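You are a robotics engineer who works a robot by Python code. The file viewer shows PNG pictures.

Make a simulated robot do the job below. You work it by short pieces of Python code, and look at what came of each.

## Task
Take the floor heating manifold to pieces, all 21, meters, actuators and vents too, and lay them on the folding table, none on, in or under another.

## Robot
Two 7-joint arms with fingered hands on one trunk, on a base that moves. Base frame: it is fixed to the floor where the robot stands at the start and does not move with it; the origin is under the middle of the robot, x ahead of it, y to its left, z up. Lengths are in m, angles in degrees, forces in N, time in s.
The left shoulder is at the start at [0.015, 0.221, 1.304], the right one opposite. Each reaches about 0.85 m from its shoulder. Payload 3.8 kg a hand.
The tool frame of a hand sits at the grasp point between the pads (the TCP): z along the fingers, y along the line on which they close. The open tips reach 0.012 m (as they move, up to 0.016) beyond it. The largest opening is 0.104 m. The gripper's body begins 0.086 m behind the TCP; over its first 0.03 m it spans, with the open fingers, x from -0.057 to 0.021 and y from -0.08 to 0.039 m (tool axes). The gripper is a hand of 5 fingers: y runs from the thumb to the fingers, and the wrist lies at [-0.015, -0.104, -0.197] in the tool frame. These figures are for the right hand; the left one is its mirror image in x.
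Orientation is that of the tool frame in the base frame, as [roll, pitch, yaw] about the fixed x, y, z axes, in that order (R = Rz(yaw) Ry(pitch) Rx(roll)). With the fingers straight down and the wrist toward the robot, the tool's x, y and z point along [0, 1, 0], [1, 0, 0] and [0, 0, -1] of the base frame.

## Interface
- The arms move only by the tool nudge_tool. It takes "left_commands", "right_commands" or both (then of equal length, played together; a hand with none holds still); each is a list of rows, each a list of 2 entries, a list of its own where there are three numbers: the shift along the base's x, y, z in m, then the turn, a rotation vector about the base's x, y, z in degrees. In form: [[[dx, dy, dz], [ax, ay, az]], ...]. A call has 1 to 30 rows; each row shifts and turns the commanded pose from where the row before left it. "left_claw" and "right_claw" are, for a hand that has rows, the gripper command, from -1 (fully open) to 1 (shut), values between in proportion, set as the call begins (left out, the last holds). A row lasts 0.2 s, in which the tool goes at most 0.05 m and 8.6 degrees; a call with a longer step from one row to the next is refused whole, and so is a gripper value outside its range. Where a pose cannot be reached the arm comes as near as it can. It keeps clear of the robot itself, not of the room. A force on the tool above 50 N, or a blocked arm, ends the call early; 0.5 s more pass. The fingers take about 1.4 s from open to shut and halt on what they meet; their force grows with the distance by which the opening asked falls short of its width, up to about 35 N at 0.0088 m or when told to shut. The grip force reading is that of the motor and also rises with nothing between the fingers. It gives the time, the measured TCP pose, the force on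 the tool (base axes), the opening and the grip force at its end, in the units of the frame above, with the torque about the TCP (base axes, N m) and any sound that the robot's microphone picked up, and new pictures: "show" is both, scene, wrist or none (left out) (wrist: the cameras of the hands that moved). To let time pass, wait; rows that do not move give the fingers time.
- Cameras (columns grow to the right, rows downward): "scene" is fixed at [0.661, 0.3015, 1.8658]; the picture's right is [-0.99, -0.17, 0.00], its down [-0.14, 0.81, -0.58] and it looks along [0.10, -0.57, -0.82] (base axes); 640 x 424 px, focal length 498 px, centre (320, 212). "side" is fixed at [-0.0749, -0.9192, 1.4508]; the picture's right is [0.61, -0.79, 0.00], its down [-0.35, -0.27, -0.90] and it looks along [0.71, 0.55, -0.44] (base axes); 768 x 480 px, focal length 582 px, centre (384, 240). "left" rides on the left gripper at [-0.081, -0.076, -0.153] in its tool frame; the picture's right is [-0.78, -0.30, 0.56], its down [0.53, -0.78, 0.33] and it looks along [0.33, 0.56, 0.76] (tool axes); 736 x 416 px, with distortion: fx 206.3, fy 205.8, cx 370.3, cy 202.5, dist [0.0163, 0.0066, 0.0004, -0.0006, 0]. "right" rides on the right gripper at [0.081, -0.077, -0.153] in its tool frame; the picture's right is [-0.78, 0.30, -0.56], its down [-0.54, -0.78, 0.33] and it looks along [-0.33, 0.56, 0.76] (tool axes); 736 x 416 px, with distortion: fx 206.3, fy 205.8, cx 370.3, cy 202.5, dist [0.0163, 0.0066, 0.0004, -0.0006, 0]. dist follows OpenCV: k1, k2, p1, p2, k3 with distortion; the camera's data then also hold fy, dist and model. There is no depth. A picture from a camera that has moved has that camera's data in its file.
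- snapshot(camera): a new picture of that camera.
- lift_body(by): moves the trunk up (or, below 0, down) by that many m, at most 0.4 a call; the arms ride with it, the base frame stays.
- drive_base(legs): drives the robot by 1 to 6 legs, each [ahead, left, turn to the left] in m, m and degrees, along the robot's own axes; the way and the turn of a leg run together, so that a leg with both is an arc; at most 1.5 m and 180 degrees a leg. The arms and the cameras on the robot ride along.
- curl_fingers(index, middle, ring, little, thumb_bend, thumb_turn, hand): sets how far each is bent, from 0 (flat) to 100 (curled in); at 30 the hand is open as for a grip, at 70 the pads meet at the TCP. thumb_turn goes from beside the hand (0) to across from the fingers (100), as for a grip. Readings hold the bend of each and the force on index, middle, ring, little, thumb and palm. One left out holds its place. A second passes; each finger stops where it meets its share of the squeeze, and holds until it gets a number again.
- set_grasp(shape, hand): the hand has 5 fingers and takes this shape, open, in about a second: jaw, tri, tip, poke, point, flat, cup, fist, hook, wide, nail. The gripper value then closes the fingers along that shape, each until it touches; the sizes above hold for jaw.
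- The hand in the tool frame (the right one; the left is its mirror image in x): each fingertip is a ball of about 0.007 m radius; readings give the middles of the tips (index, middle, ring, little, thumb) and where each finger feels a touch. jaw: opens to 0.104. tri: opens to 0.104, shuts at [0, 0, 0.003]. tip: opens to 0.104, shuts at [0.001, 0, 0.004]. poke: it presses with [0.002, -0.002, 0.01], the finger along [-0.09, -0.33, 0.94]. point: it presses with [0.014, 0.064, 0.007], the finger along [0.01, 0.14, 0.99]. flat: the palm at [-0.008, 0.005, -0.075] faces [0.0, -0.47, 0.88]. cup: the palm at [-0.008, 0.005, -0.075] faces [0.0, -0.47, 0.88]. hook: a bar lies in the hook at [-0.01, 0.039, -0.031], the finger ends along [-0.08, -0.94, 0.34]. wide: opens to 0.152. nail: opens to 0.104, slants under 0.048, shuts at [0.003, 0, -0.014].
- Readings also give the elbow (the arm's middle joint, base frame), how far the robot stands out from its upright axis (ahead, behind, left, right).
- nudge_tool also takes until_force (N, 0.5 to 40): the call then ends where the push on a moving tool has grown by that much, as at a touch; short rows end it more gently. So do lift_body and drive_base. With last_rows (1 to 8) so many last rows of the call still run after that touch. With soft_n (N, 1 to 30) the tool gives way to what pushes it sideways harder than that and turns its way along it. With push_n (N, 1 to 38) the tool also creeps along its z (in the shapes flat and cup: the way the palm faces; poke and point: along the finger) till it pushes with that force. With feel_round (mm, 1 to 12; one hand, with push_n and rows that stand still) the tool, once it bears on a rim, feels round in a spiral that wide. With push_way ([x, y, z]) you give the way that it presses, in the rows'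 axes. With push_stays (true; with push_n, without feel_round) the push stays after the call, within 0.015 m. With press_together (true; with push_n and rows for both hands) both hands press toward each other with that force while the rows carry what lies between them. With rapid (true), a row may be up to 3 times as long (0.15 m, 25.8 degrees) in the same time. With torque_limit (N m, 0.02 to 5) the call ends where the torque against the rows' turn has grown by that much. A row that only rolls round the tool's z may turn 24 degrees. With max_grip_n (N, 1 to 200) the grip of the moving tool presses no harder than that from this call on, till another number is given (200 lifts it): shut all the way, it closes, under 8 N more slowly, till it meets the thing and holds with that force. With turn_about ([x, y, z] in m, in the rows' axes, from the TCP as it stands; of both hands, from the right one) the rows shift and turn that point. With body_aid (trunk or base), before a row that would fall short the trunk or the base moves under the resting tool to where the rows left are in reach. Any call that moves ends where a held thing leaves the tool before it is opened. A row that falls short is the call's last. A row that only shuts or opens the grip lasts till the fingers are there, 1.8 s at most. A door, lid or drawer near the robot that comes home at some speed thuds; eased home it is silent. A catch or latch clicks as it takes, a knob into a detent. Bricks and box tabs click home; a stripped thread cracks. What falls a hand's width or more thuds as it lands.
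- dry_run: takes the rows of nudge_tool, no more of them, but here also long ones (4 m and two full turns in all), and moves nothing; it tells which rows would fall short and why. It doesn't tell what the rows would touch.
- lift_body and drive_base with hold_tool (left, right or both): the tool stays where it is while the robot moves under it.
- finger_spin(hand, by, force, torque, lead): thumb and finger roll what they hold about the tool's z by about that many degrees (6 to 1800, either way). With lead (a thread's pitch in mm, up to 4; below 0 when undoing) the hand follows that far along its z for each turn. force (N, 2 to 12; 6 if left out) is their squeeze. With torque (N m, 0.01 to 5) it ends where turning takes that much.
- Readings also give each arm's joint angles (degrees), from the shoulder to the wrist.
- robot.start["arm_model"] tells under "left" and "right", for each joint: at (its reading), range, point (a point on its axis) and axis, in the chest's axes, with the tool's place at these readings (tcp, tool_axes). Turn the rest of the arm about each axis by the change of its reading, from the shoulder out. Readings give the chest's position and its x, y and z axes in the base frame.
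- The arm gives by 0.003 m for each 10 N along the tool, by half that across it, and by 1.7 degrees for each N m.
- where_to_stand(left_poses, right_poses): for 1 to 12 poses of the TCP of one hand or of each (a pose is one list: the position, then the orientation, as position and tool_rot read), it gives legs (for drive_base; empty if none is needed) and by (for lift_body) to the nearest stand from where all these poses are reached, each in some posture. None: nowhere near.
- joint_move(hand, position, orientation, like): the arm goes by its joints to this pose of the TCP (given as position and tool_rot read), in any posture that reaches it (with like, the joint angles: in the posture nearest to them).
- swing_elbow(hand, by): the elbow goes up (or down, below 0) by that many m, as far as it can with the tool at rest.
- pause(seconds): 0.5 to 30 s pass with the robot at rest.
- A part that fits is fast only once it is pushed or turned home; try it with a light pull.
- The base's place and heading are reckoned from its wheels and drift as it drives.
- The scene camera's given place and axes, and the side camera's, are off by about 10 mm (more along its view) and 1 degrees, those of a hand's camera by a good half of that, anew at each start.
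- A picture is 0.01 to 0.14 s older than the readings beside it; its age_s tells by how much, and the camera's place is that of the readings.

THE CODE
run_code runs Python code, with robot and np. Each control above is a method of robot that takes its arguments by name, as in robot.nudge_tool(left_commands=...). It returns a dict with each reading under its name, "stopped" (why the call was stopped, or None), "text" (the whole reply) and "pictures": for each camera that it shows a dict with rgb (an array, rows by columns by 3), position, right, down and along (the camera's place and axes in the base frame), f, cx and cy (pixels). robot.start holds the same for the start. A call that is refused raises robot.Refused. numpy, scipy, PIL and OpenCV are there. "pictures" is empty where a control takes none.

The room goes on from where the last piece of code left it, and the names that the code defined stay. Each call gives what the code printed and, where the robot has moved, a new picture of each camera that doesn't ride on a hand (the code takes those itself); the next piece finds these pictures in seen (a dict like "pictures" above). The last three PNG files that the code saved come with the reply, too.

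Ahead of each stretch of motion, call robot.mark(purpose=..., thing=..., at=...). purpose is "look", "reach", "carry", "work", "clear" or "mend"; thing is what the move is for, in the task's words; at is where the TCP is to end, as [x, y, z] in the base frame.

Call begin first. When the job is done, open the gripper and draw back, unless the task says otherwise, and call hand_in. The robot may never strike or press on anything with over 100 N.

Request:
begin()

```text
The code runs in /workdir/runs/start0.
t: 0.0
left_position: [0.595, 0.0275, 1.1758]
left_tool_rot: [180.0, 0.0, 90.0]
left_ft_force: [0.1, -0.5, 0.0]
left_torque: [0.02, -0.02, 0.02]
left_gripper_width: 0.1034
left_finger_force: 0.1
left_shape: jaw
left_bend: [30.0, 30.0, 30.0, 30.0, 30.0, 97.0]
left_finger forces: [0.0, 0.1, 0.1, 0.0, 0.1, 0.0]
left_fingertips: [[-0.0062, 0.058, 0.003], [0.0107, 0.0597, 0.0048], [0.0278, 0.06, -0.0008], [0.043, 0.0576, -0.019], [-0.0011, -0.0597, 0.0008]]
left_joint angles: [67.4, 8.9, -43.3, 80.5, 25.9, -96.8, 40.3]
left_elbow: [0.2895, 0.2471, 1.2068]
right_position: [0.4131, -0.3935, 1.2555]
right_tool_rot: [-180.0, 0.0, 90.0]
right_ft_force: [0.8, -0.2, -0.9]
right_torque: [0.0, 0.0, 0.02]
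right_gripper_width: 0.1035
right_finger_force: 0.0
right_shape: jaw
right_bend: [30.0, 30.0, 30.0, 30.0, 30.0, 97.0]
right_finger forces: [0.0, 0.1, 0.0, 0.0, 0.1, 0.1]
right_fingertips: [[0.0064, 0.0579, 0.0038], [-0.0106, 0.059, 0.0037], [-0.0289, 0.0586, -0.0003], [-0.0428, 0.0563, -0.0185], [0.0001, -0.0588, 0.0024]]
right_joint angles: [28.8, 66.5, 12.1, 116.2, 69.8, -101.7, 19.6]
right_elbow: [0.0926, -0.4903, 1.2194]
trunk travel left (down, up): [-0.375, 0.081]
robot x, y, heading: [-0.0011, -0.002, 0.3]
stands out: [0.671, 0.316, 0.321, 0.565]
chest position: [-0.0242, -0.0002, 1.3056]
chest axes: [[0.9998, 0.0, -0.0191], [0.0, 1.0, 0.0001], [0.0191, -0.0001, 0.9998]]
at 0 s; pictures: scene, side
```

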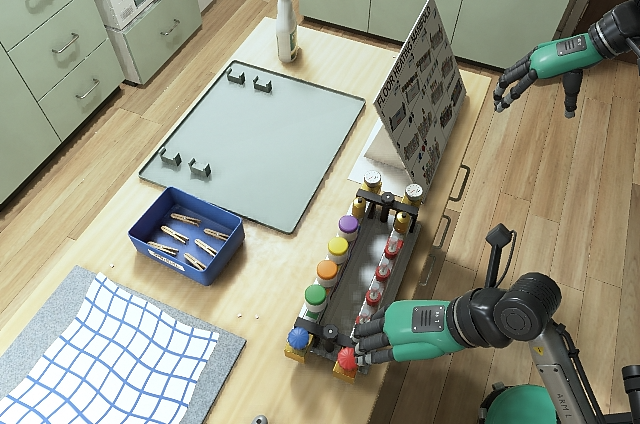

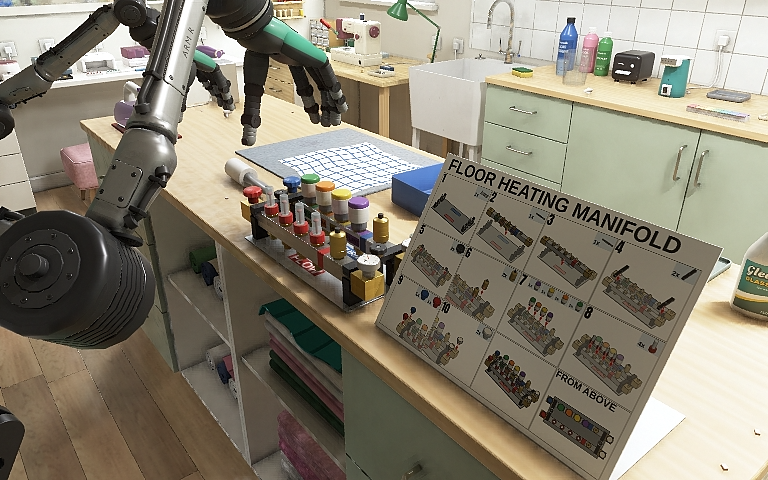

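```python
import numpy as np, cv2, os
from PIL import Image
print(robot.start.keys())
print(robot.start['text'])
print(robot.start['arm_model'])
P=robot.start['pictures']
for k,v in P.items(): print(k,{a:b for a,b in v.items() if a!='rgb'})
def save(name,img): Image.fromarray(img).save(name)
def crop(img,x0,y0,x1,y1,s,name=None):
    c=cv2.resize(img[y0:y1,x0:x1],None,fx=s,fy=s,interpolation=cv2.INTER_CUBIC)
    if name: save(name,c)
    return c
crop(P['scene']['rgb'],270,150,450,400,5,'a.png')
crop(P['side']['rgb'],220,150,420,330,6,'b.png')
crop(P['side']['rgb'],370,140,730,480,4,'c.png')
```

```text
dict_keys(['stopped', 'text', 't', 'left_position', 'left_tool_rot', 'left_ft_force', 'left_torque', 'left_gripper_width', 'left_finger_force', 'left_shape', 'left_bend', 'left_finger forces', 'left_fingertips', 'left_joint angles', 'left_elbow', 'right_position', 'right_tool_rot', 'right_ft_force', 'right_torque', 'right_gripper_width', 'right_finger_force', 'right_shape', 'right_bend', 'right_finger forces', 'right_fingertips', 'right_joint angles', 'right_elbow', 'trunk travel left (down, up)', 'robot x, y, heading', 'stands out', 'chest position', 'chest axes', 'pictures', 'arm_model'])
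t: 0.0
left_position: [0.595, 0.0275, 1.1758]
left_tool_rot: [180.0, 0.0, 90.0]
left_ft_force: [0.1, -0.5, 0.0]
left_torque: [0.02, -0.02, 0.02]
left_gripper_width: 0.1034
left_finger_force: 0.1
left_shape: jaw
left_bend: [30.0, 30.0, 30.0, 30.0, 30.0, 97.0]
left_finger forces: [0.0, 0.1, 0.1, 0.0, 0.1, 0.0]
left_fingertips: [[-0.0062, 0.058, 0.003], [0.0107, 0.0597, 0.0048], [0.0278, 0.06, -0.0008], [0.043, 0.0576, -0.019], [-0.0011, -0.0597, 0.0008]]
left_joint angles: [67.4, 8.9, -43.3, 80.5, 25.9, -96.8, 40.3]
left_elbow: [0.2895, 0.2471, 1.2068]
right_position: [0.4131, -0.3935, 1.2555]
right_tool_rot: [-180.0, 0.0, 90.0]
right_ft_force: [0.8, -0.2, -0.9]
right_torque: [0.0, 0.0, 0.02]
right_gripper_width: 0.1035
right_finger_force: 0.0
right_shape: jaw
right_bend: [30.0, 30.0, 30.0, 30.0, 30.0, 97.0]
right_finger forces: [0.0, 0.1, 0.0, 0.0, 0.1, 0.1]
right_fingertips: [[0.0064, 0.0579, 0.0038], [-0.0106, 0.059, 0.0037], [-0.0289, 0.0586, -0.0003], [-0.0428, 0.0563, -0.0185], [0.0001, -0.0588, 0.0024]]
right_joint angles: [28.8, 66.5, 12.1, 116.2, 69.8, -101.7, 19.6]
right_elbow: [0.0926, -0.4903, 1.2194]
trunk travel left (down, up): [-0.375, 0.081]
robot x, y, heading: [-0.0011, -0.002, 0.3]
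stands out: [0.671, 0.316, 0.321, 0.565]
chest position: [-0.0242, -0.0002, 1.3056]
chest axes: [[0.9998, 0.0, -0.0191], [0.0, 1.0, 0.0001], [0.0191, -0.0001, 0.9998]]
{'left': {'at': [67.4, 8.87, -43.29, 80.47, 25.89, -96.78, 40.33], 'range': [[-66.0, 170.0], [-23.0, 147.0], [-147.0, 147.0], [2.0, 144.0], [-164.0, 164.0], [-115.0, 115.0], [-172.0, 172.0]], 'point': [[0.0397, 0.1522, 0.0002], [0.0397, 0.2212, 0.0002], [0.1197, 0.2347, -0.033], [0.3173, 0.2462, -0.0919], [0.3969, 0.1866, -0.0473], [0.5136, 0.0433, 0.0776], [0.5475, 0.0433, 0.0343]], 'axis': [[0.0, -1.0, 0.0001], [0.384, 0.0001, 0.9233], [-0.9123, -0.1541, 0.3795], [-0.1597, -0.7193, -0.6761], [-0.523, 0.6425, -0.5601], [-0.5093, -0.7625, -0.3991], [-0.617, 0.0001, 0.787]], 'slides': [False, False, False, False, False, False, False], 'tcp': [0.6218, 0.0283, -0.1176], 'tool_axes': [[-0.0001, 1.0, -0.0002], [0.9998, 0.0001, 0.0191], [0.0191, -0.0002, -0.9998]]}, 'right': {'at': [28.85, 66.48, 12.1, 116.17, 69.75, -101.72, 19.63], 'range': [[-66.0, 170.0], [-23.0, 147.0], [-147.0, 147.0], [2.0, 144.0], [-164.0, 164.0], [-115.0, 115.0], [-172.0, 172.0]], 'point': [[0.0397, -0.1519, 0.0003], [0.0397, -0.221, 0.0003], [0.0566, -0.3013, -0.0303], [0.1186, -0.4912, -0.0828], [0.1967, -0.4821, -0.0073], [0.3306, -0.4086, 0.1553], [0.3645, -0.4086, 0.112]], 'axis': [[0.0, -1.0, 0.0001], [-0.8758, 0.0, -0.4826], [0.1926, -0.917, -0.3494], [-0.6162, -0.3901, 0.6841], [0.6004, 0.3294, 0.7287], [0.2649, -0.9417, 0.2075], [0.6168, 0.0001, -0.7871]], 'slides': [False, False, False, False, False, False, False], 'tcp': [0.4387, -0.3936, -0.04], 'tool_axes': [[-0.0005, 1.0, -0.0003], [0.9998, 0.0005, 0.0189], [0.0189, -0.0002, -0.9998]]}}
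scene {'position': array([0.661 , 0.3015, 1.8658]), 'right': array([-0.9861, -0.1664,  0.    ]), 'down': array([-0.1361,  0.8063, -0.5756]), 'along': array([ 0.0958, -0.5676, -0.8177]), 'f': 498.5, 'cx': 320.0, 'cy': 212.0, 'age_s': 0.034}
right {'position': array([ 0.3376, -0.3115,  1.4089]), 'right': array([ 0.2962, -0.7758,  0.5571]), 'down': array([-0.7772, -0.5348, -0.3316]), 'along': array([ 0.5552, -0.3347, -0.7614]), 'f': 206.3, 'cx': 370.3, 'cy': 202.5, 'fy': 205.8, 'dist': array([ 0.0163,  0.0066,  0.0004, -0.0006,  0.    ]), 'model': 'radial', 'age_s': 0.023}
left {'position': array([ 0.5189, -0.0534,  1.3273]), 'right': array([-0.2976, -0.7762, -0.5558]), 'down': array([-0.7765,  0.5354, -0.3321]), 'along': array([ 0.5554,  0.3329, -0.7621]), 'f': 206.3, 'cx': 370.3, 'cy': 202.5, 'fy': 205.8, 'dist': array([ 0.0163,  0.0066,  0.0004, -0.0006,  0.    ]), 'model': 'radial', 'age_s': 0.051}
side {'position': array([-0.0749, -0.9192,  1.4508]), 'right': array([ 0.6089, -0.7933,  0.    ]), 'down': array([-0.3519, -0.2701, -0.8962]), 'along': array([ 0.7109,  0.5457, -0.4436]), 'f': 582.5, 'cx': 384.0, 'cy': 240.0, 'age_s': 0.034}
at 0 s; pictures: a.png, b.png, c.png
```

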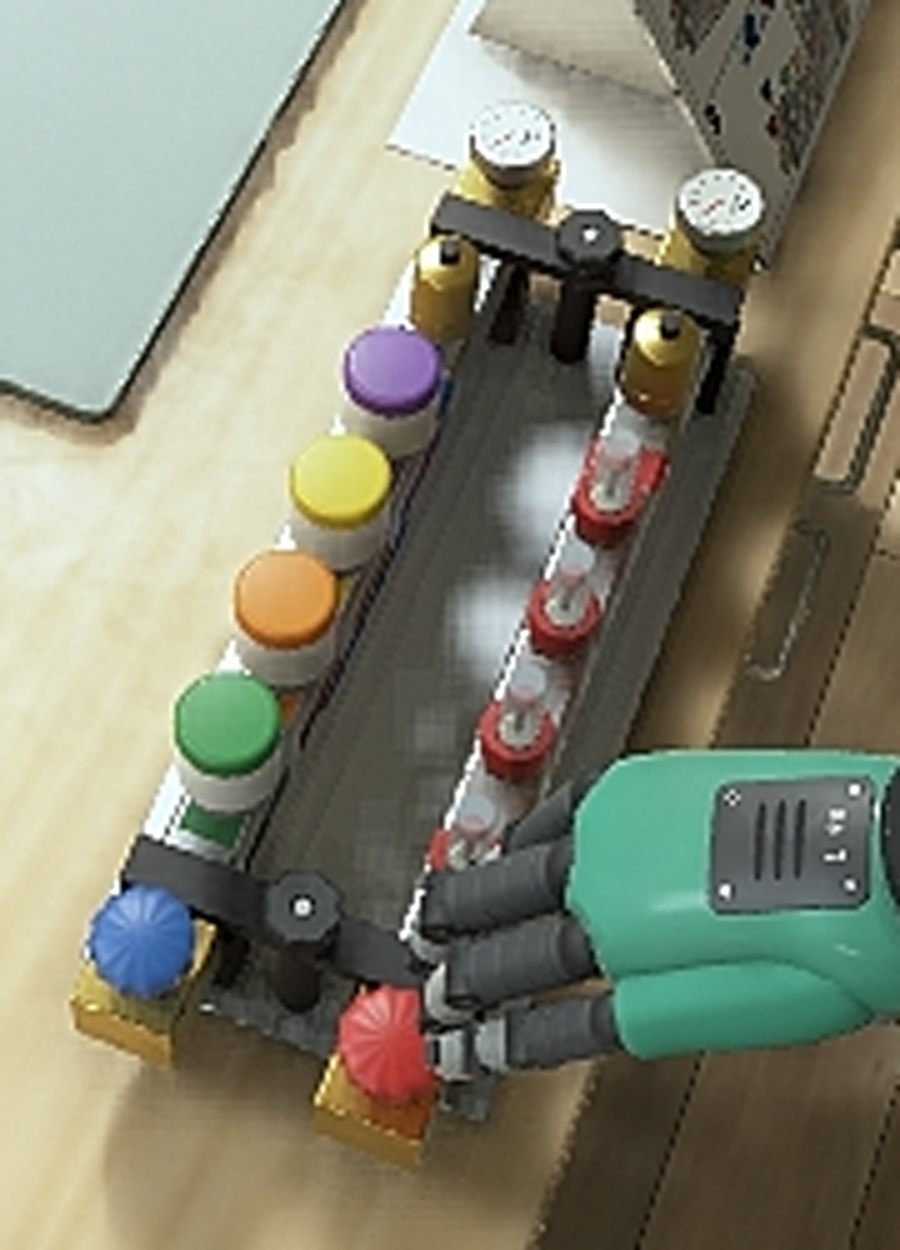

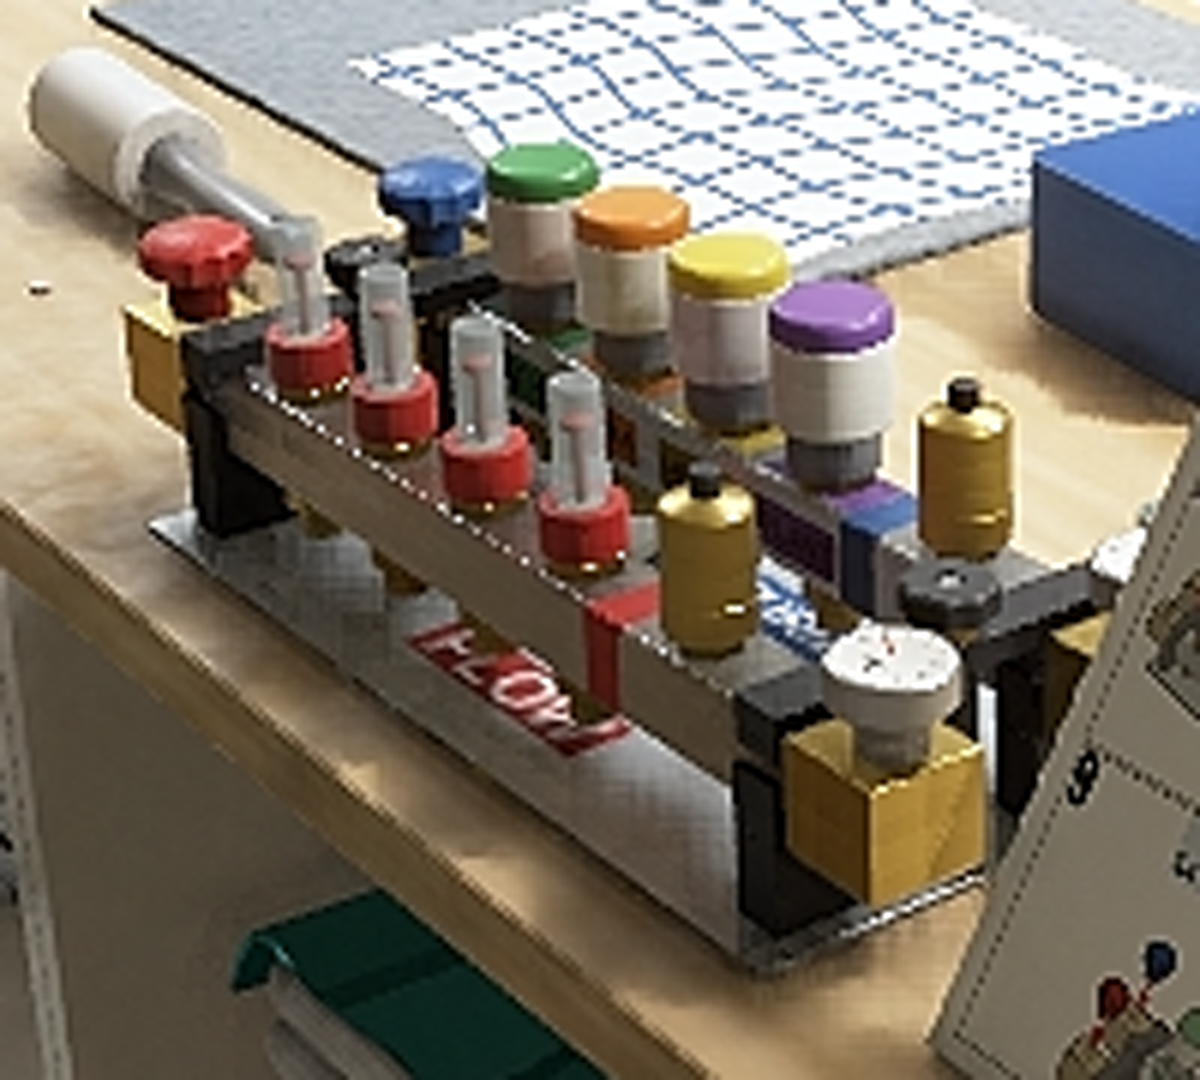

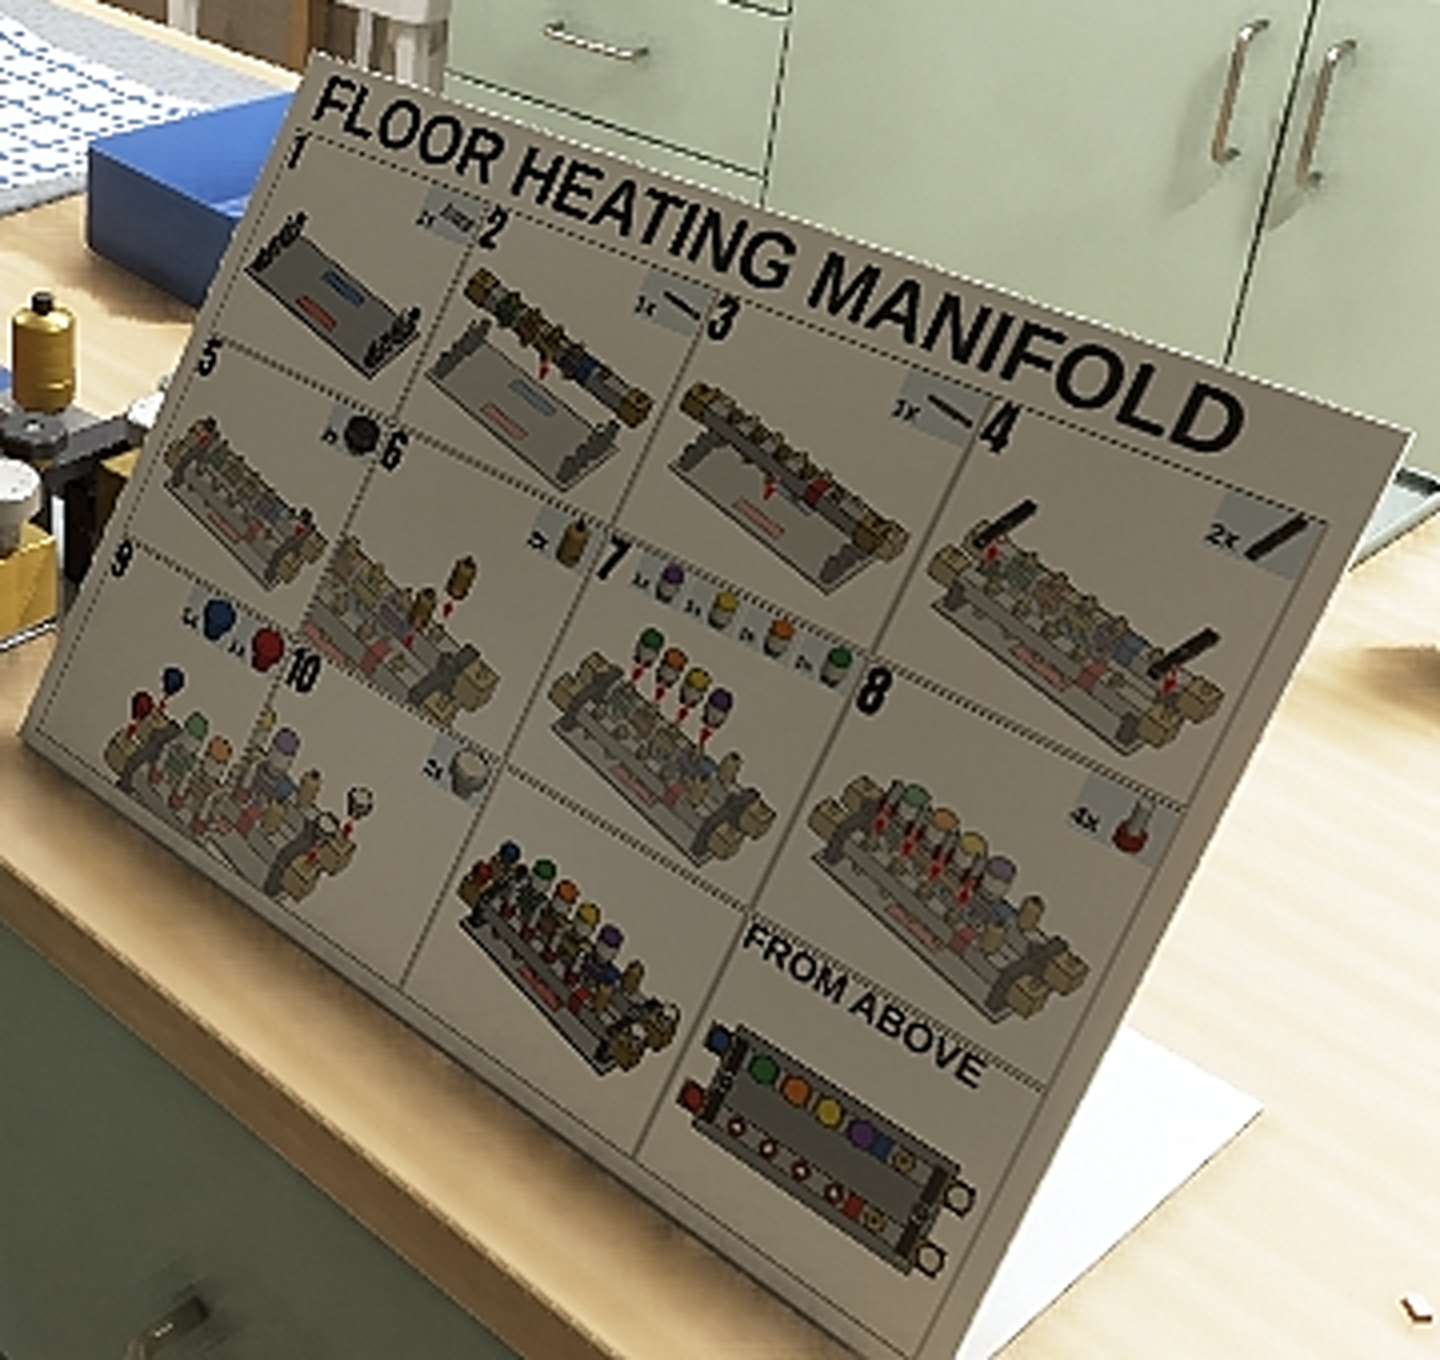

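```python
r=robot.snapshot(camera='left'); print(r.keys()); print(r['text'])
L=r['pictures']['left']
R=robot.snapshot(camera='right')['pictures']['right']
crop(L['rgb'],0,0,736,416,2,'a.png')
crop(R['rgb'],0,0,736,416,2,'b.png')
crop(P['scene']['rgb'],0,0,640,424,2.4,'c.png')
```

```text
dict_keys(['stopped', 'text', 'taken', 'pictures'])
taken
at 0 s; pictures: a.png, b.png, c.png
```

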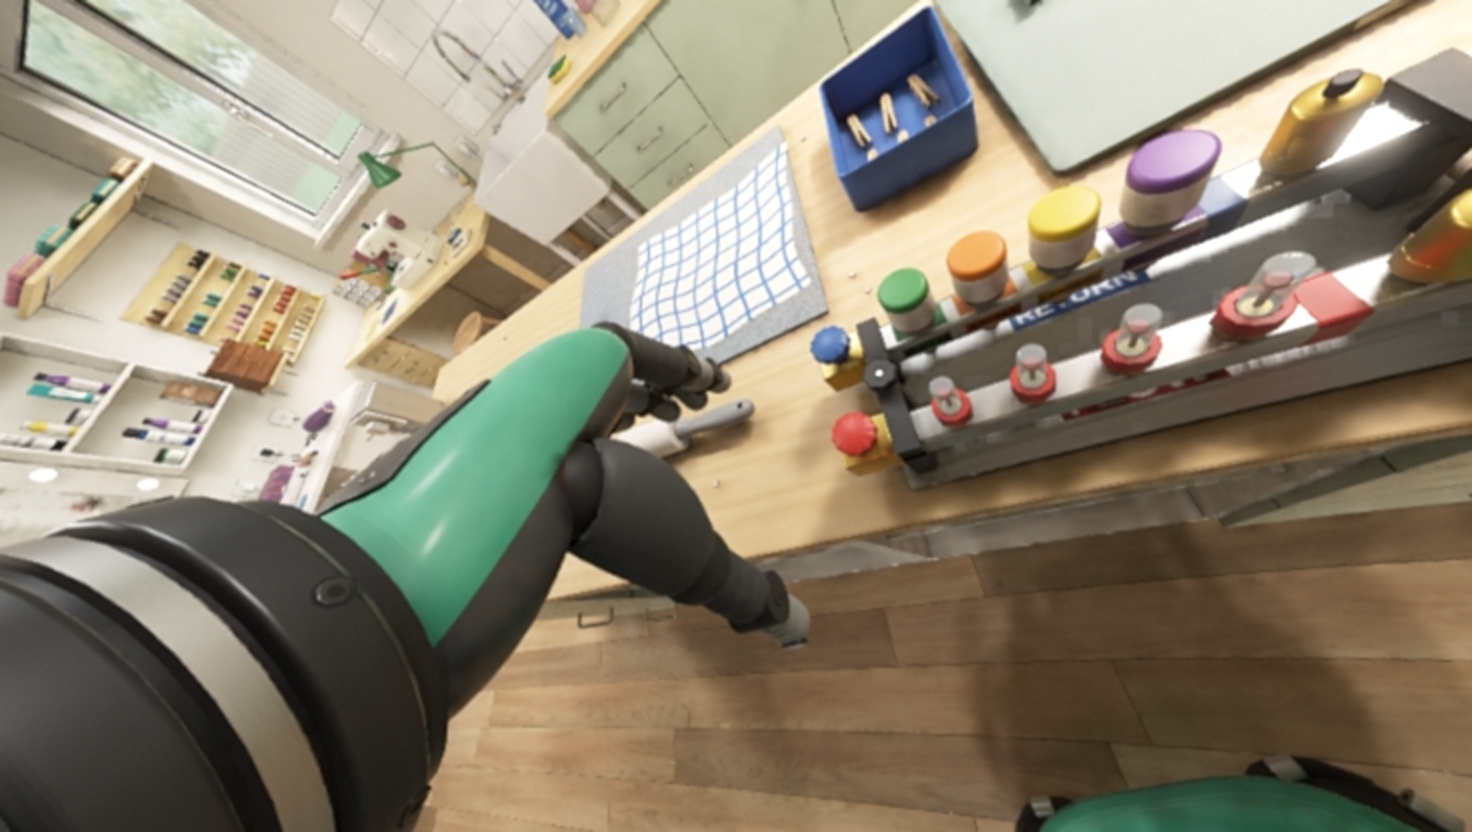

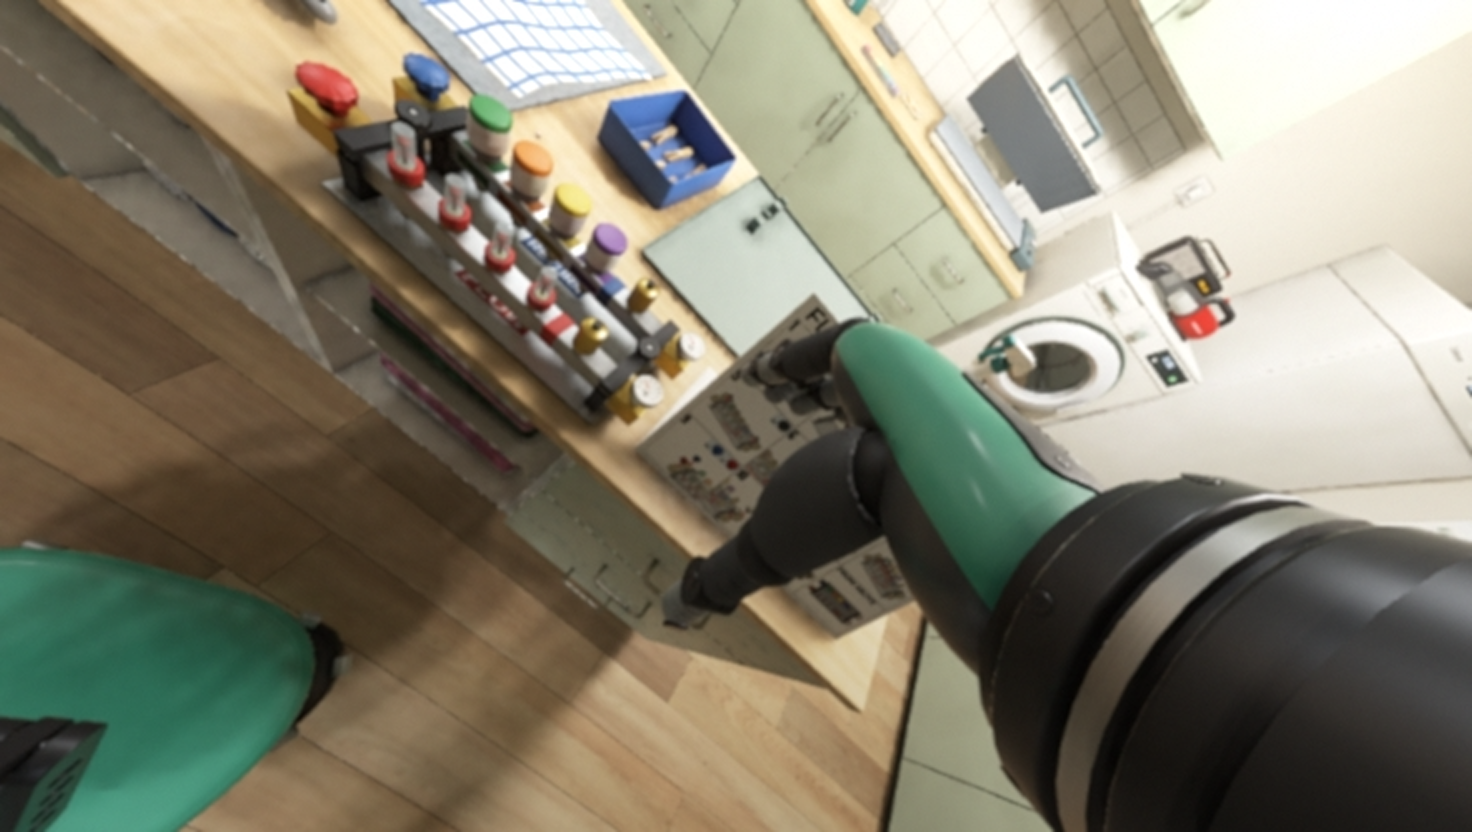

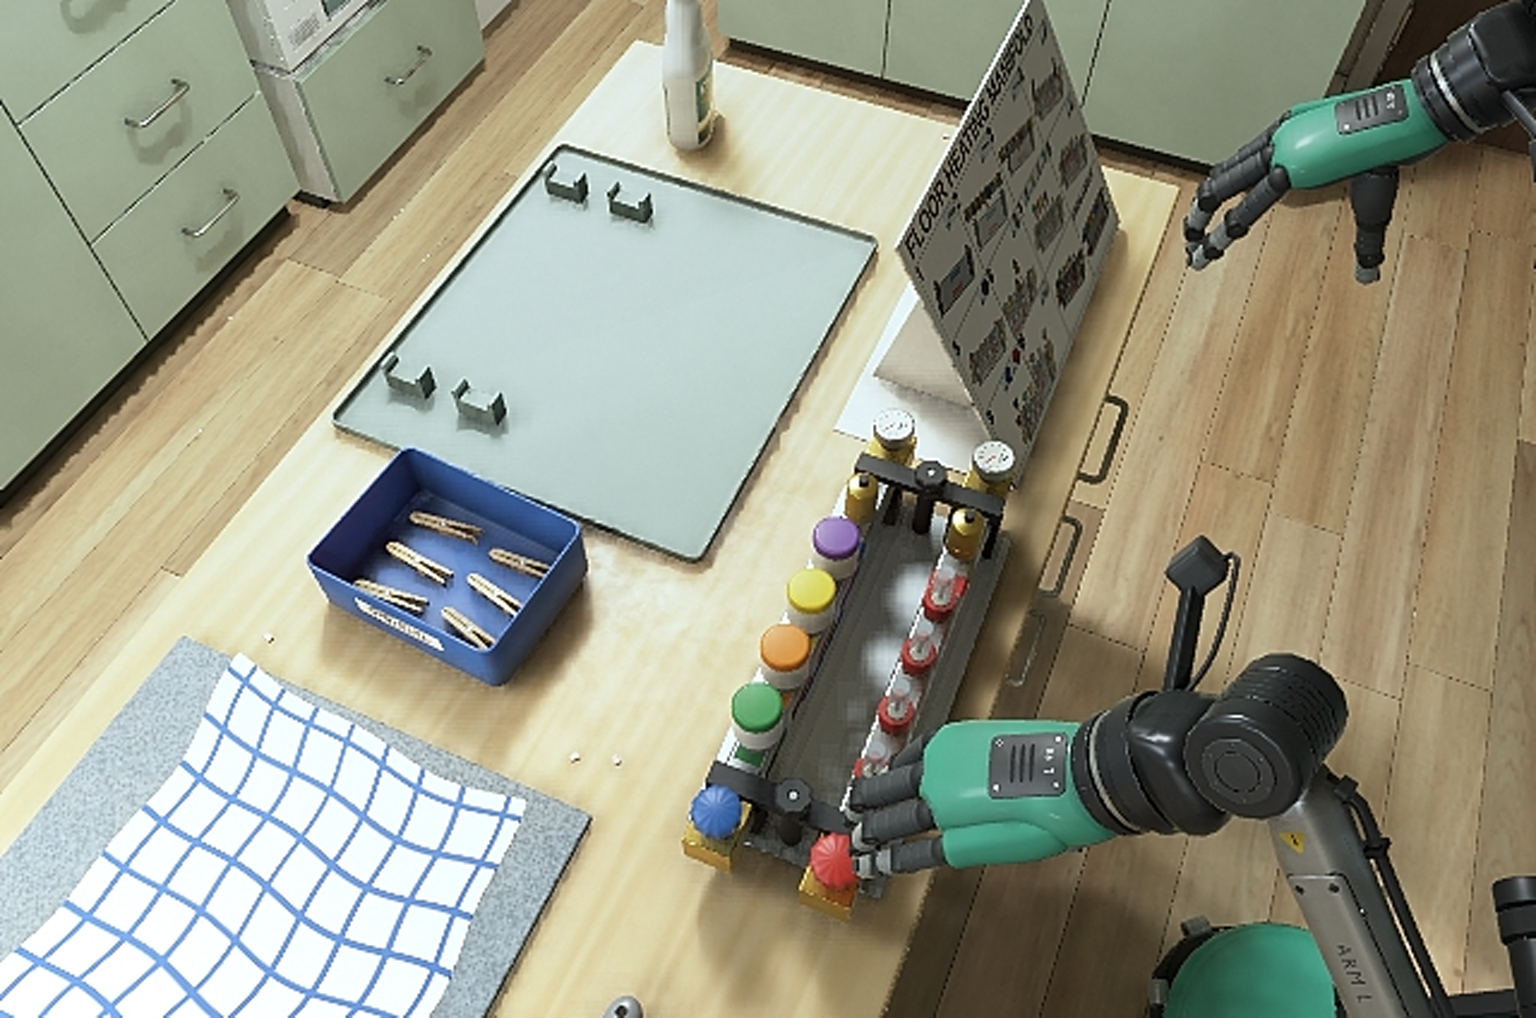

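```python
from scipy.spatial.transform import Rotation as Rot
from scipy.optimize import least_squares
def camR(c): 
    M=np.array([c['right'],c['down'],c['along']],float)
    U,S,Vt=np.linalg.svd(M); return U@Vt
def Kd(c):
    return np.array([[c['f'],0,c['cx']],[0,c.get('fy',c['f']),c['cy']],[0,0,1.]]), np.array(c.get('dist',np.zeros(5)),float)
def proj(c,X):
    X=np.atleast_2d(np.array(X,float)); Y=(X-np.array(c['position']))@camR(c).T
    K,d=Kd(c); x=Y[:,0]/Y[:,2]; y=Y[:,1]/Y[:,2]; r2=x*x+y*y
    f=1+d[0]*r2+d[1]*r2*r2+d[4]*r2**3
    xd=x*f+2*d[2]*x*y+d[3]*(r2+2*x*x); yd=y*f+d[2]*(r2+2*y*y)+2*d[3]*x*y
    return np.stack([K[0,0]*xd+K[0,2],K[1,1]*yd+K[1,2]],1)
def ray(c,u,v):
    K,d=Kd(c)
    p=cv2.undistortPointsIter(np.array([[[u,v]]],float),K,d,None,None,(3,100,1e-10))[0,0]
    r=camR(c).T@np.array([p[0],p[1],1.]); return r/np.linalg.norm(r)
def onz(c,u,v,z):
    r=ray(c,u,v); o=np.array(c['position']); return o+r*(z-o[2])/r[2]
def tri(obs):
    A=np.zeros((3,3));b=np.zeros(3)
    for c,(u,v) in obs:
        r=ray(c,u,v);M=np.eye(3)-np.outer(r,r);A+=M;b+=M@np.array(c['position'])
    X=np.linalg.solve(A,b)
    return X,[np.round(proj(c,X)[0]-uv,1) for c,uv in obs]
def gcrop(img,x0,y0,x1,y1,s,name=None,step=10,pts=None):
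    # pixel centre convention: pixel index i has coordinate i
    x0=max(0,int(x0));y0=max(0,int(y0));x1=min(img.shape[1],int(x1));y1=min(img.shape[0],int(y1))
    c=cv2.resize(img[y0:y1,x0:x1],None,fx=s,fy=s,interpolation=cv2.INTER_CUBIC).copy()
    for x in range((x0//step+1)*step,x1,step):
        X=int((x-x0+.5)*s); cv2.line(c,(X,0),(X,8),(255,0,255),1); cv2.putText(c,str(x),(X-12,20),0,0.4,(255,0,255),1)
        for y in range((y0//step+1)*step,y1,step):
            cv2.circle(c,(X,int((y-y0+.5)*s)),1,(255,0,255),-1)
    for y in range((y0//step+1)*step,y1,step):
        Y=int((y-y0+.5)*s); cv2.putText(c,str(y),(0,Y+4),0,0.4,(255,0,255),1)
    if pts is not None:
        for p in pts:
            cv2.drawMarker(c,(int((p[0]-x0+.5)*s),int((p[1]-y0+.5)*s)),(0,255,255),cv2.MARKER_CROSS,10,1)
    if name: save(name,c)
    return c
def snap(cam,n=1):
    cs=[robot.snapshot(camera=cam)['pictures'][cam] for i in range(n)]
    c=dict(cs[-1]); c['rgb']=np.round(np.mean([x['rgb'].astype(float) for x in cs],0)).astype(np.uint8)
    return c
S0=snap('scene',4);D0=snap('side',4);L0=snap('left',4);R0=snap('right',4)
print(np.abs(S0['rgb'].astype(int)-P['scene']['rgb']).mean())
gcrop(L0['rgb'],390,90,570,260,8,'a.png')
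gcrop(L0['rgb'],550,10,736,200,7,'b.png')
gcrop(R0['rgb'],135,15,365,225,6,'c.png')
```

```text
0.6441197425314465
at 0 s; pictures: a.png, b.png, c.png
```

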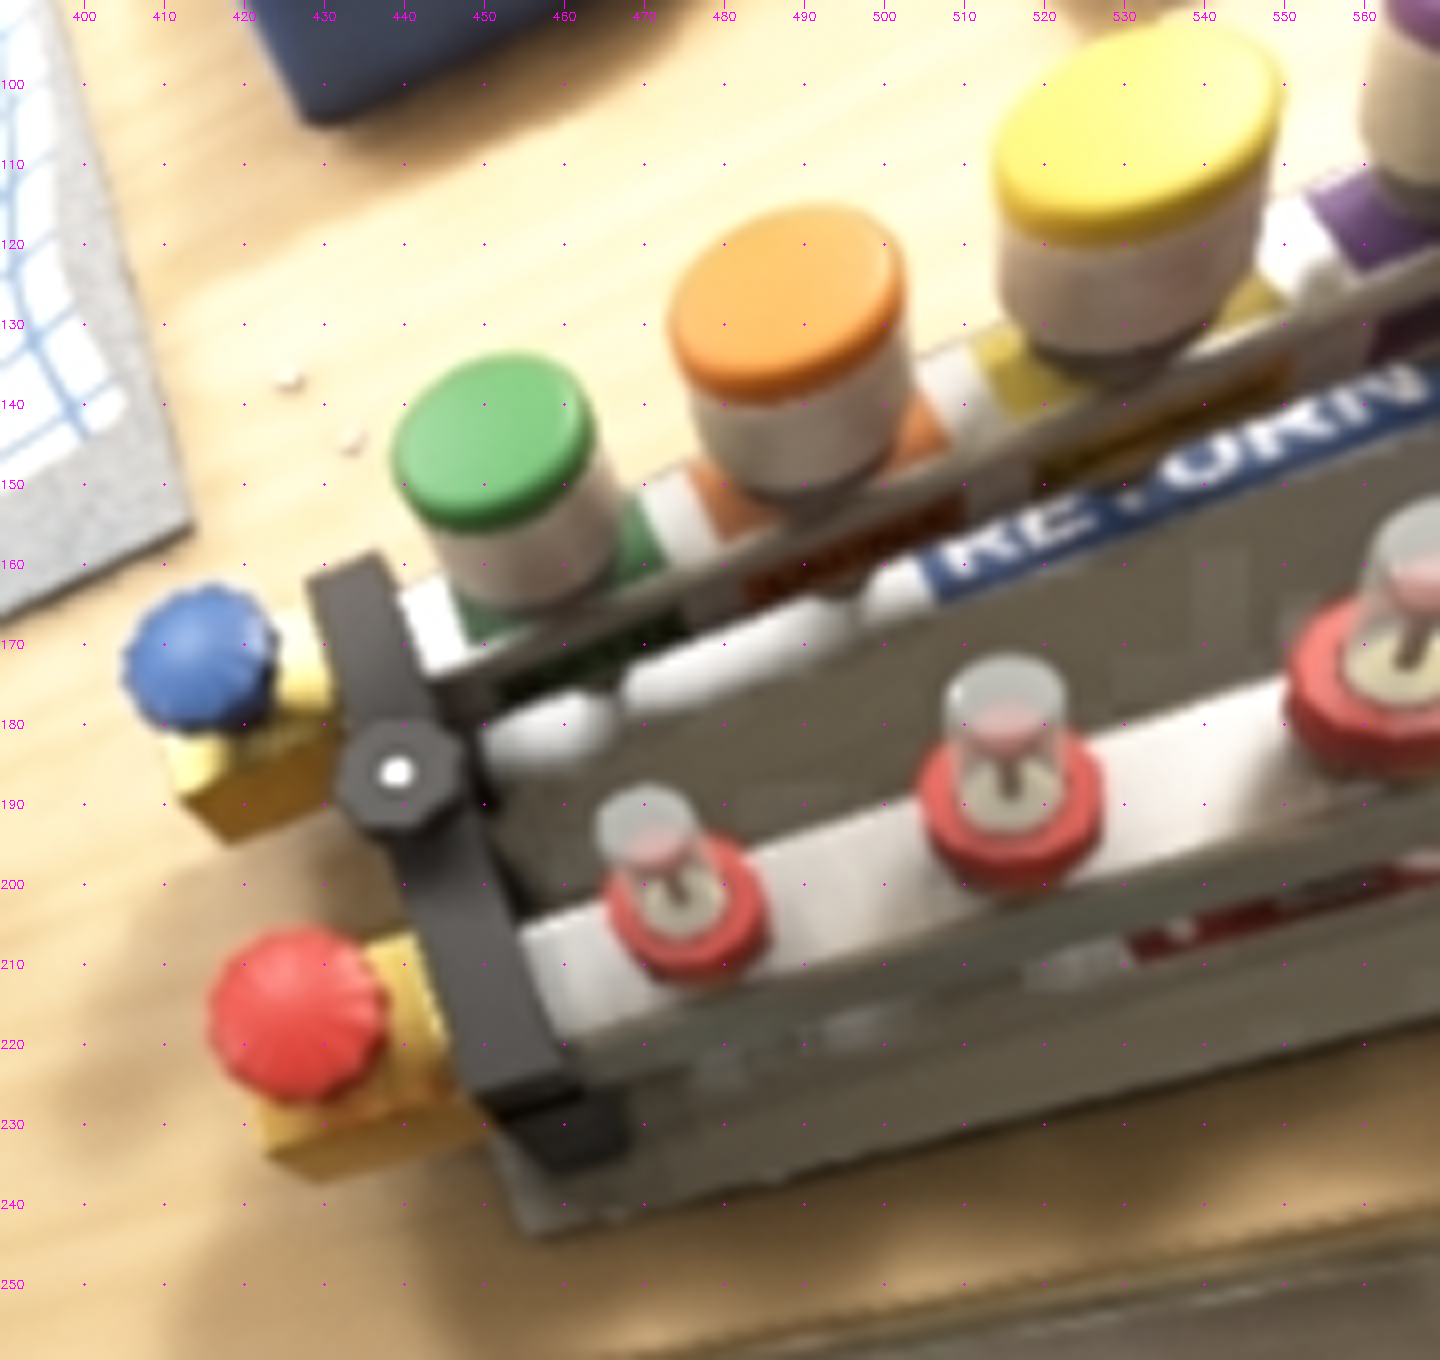

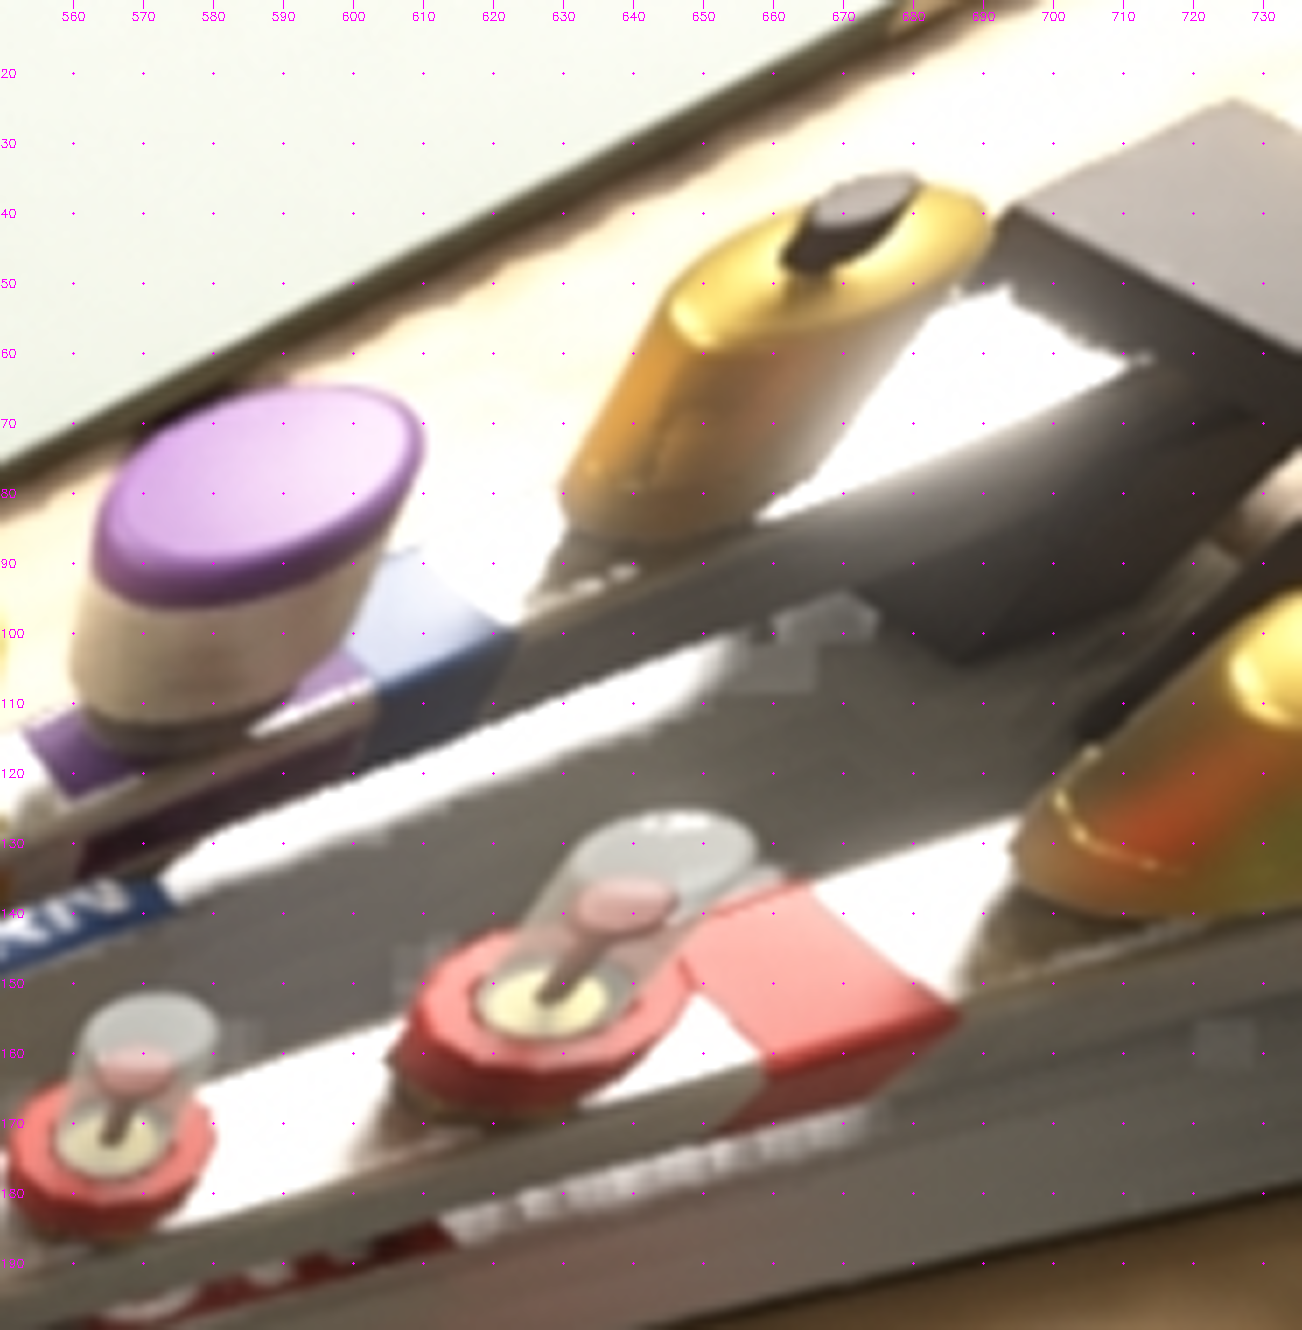

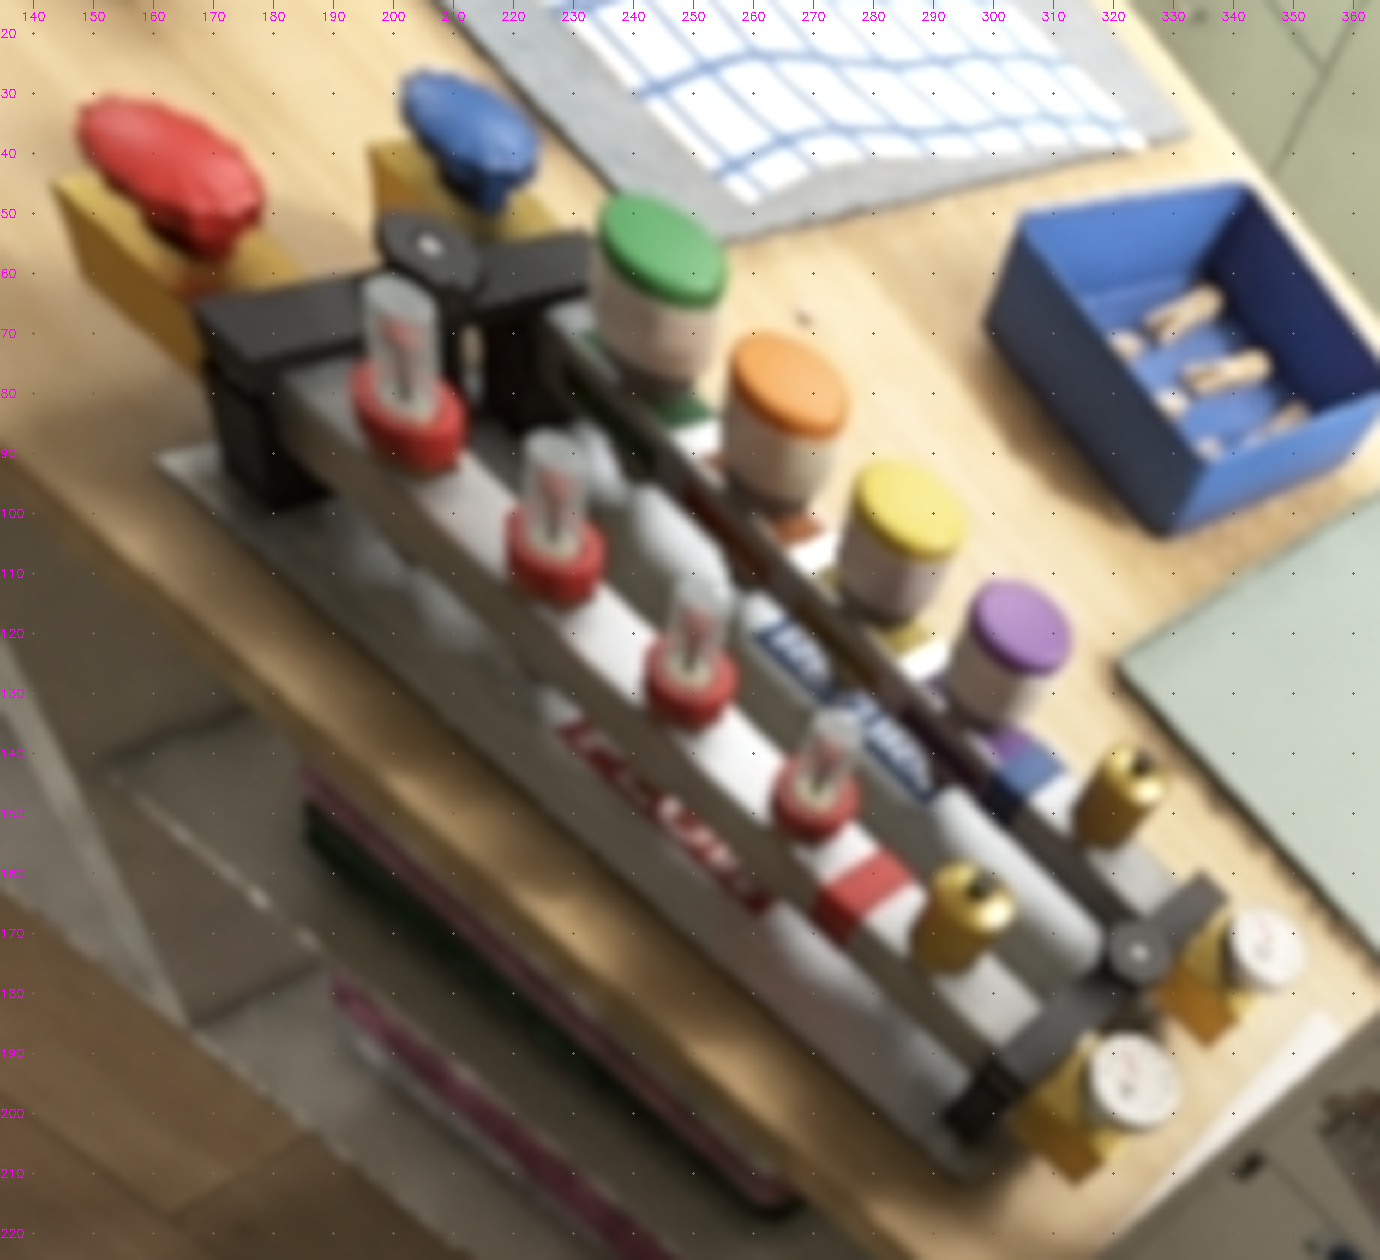

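```python
gcrop(S0['rgb'],320,160,440,290,10,'a.png')
gcrop(S0['rgb'],275,260,395,390,10,'b.png')
gcrop(D0['rgb'],235,165,410,320,8,'c.png')
```

```text
at 0 s; pictures: a.png, b.png, c.png
```

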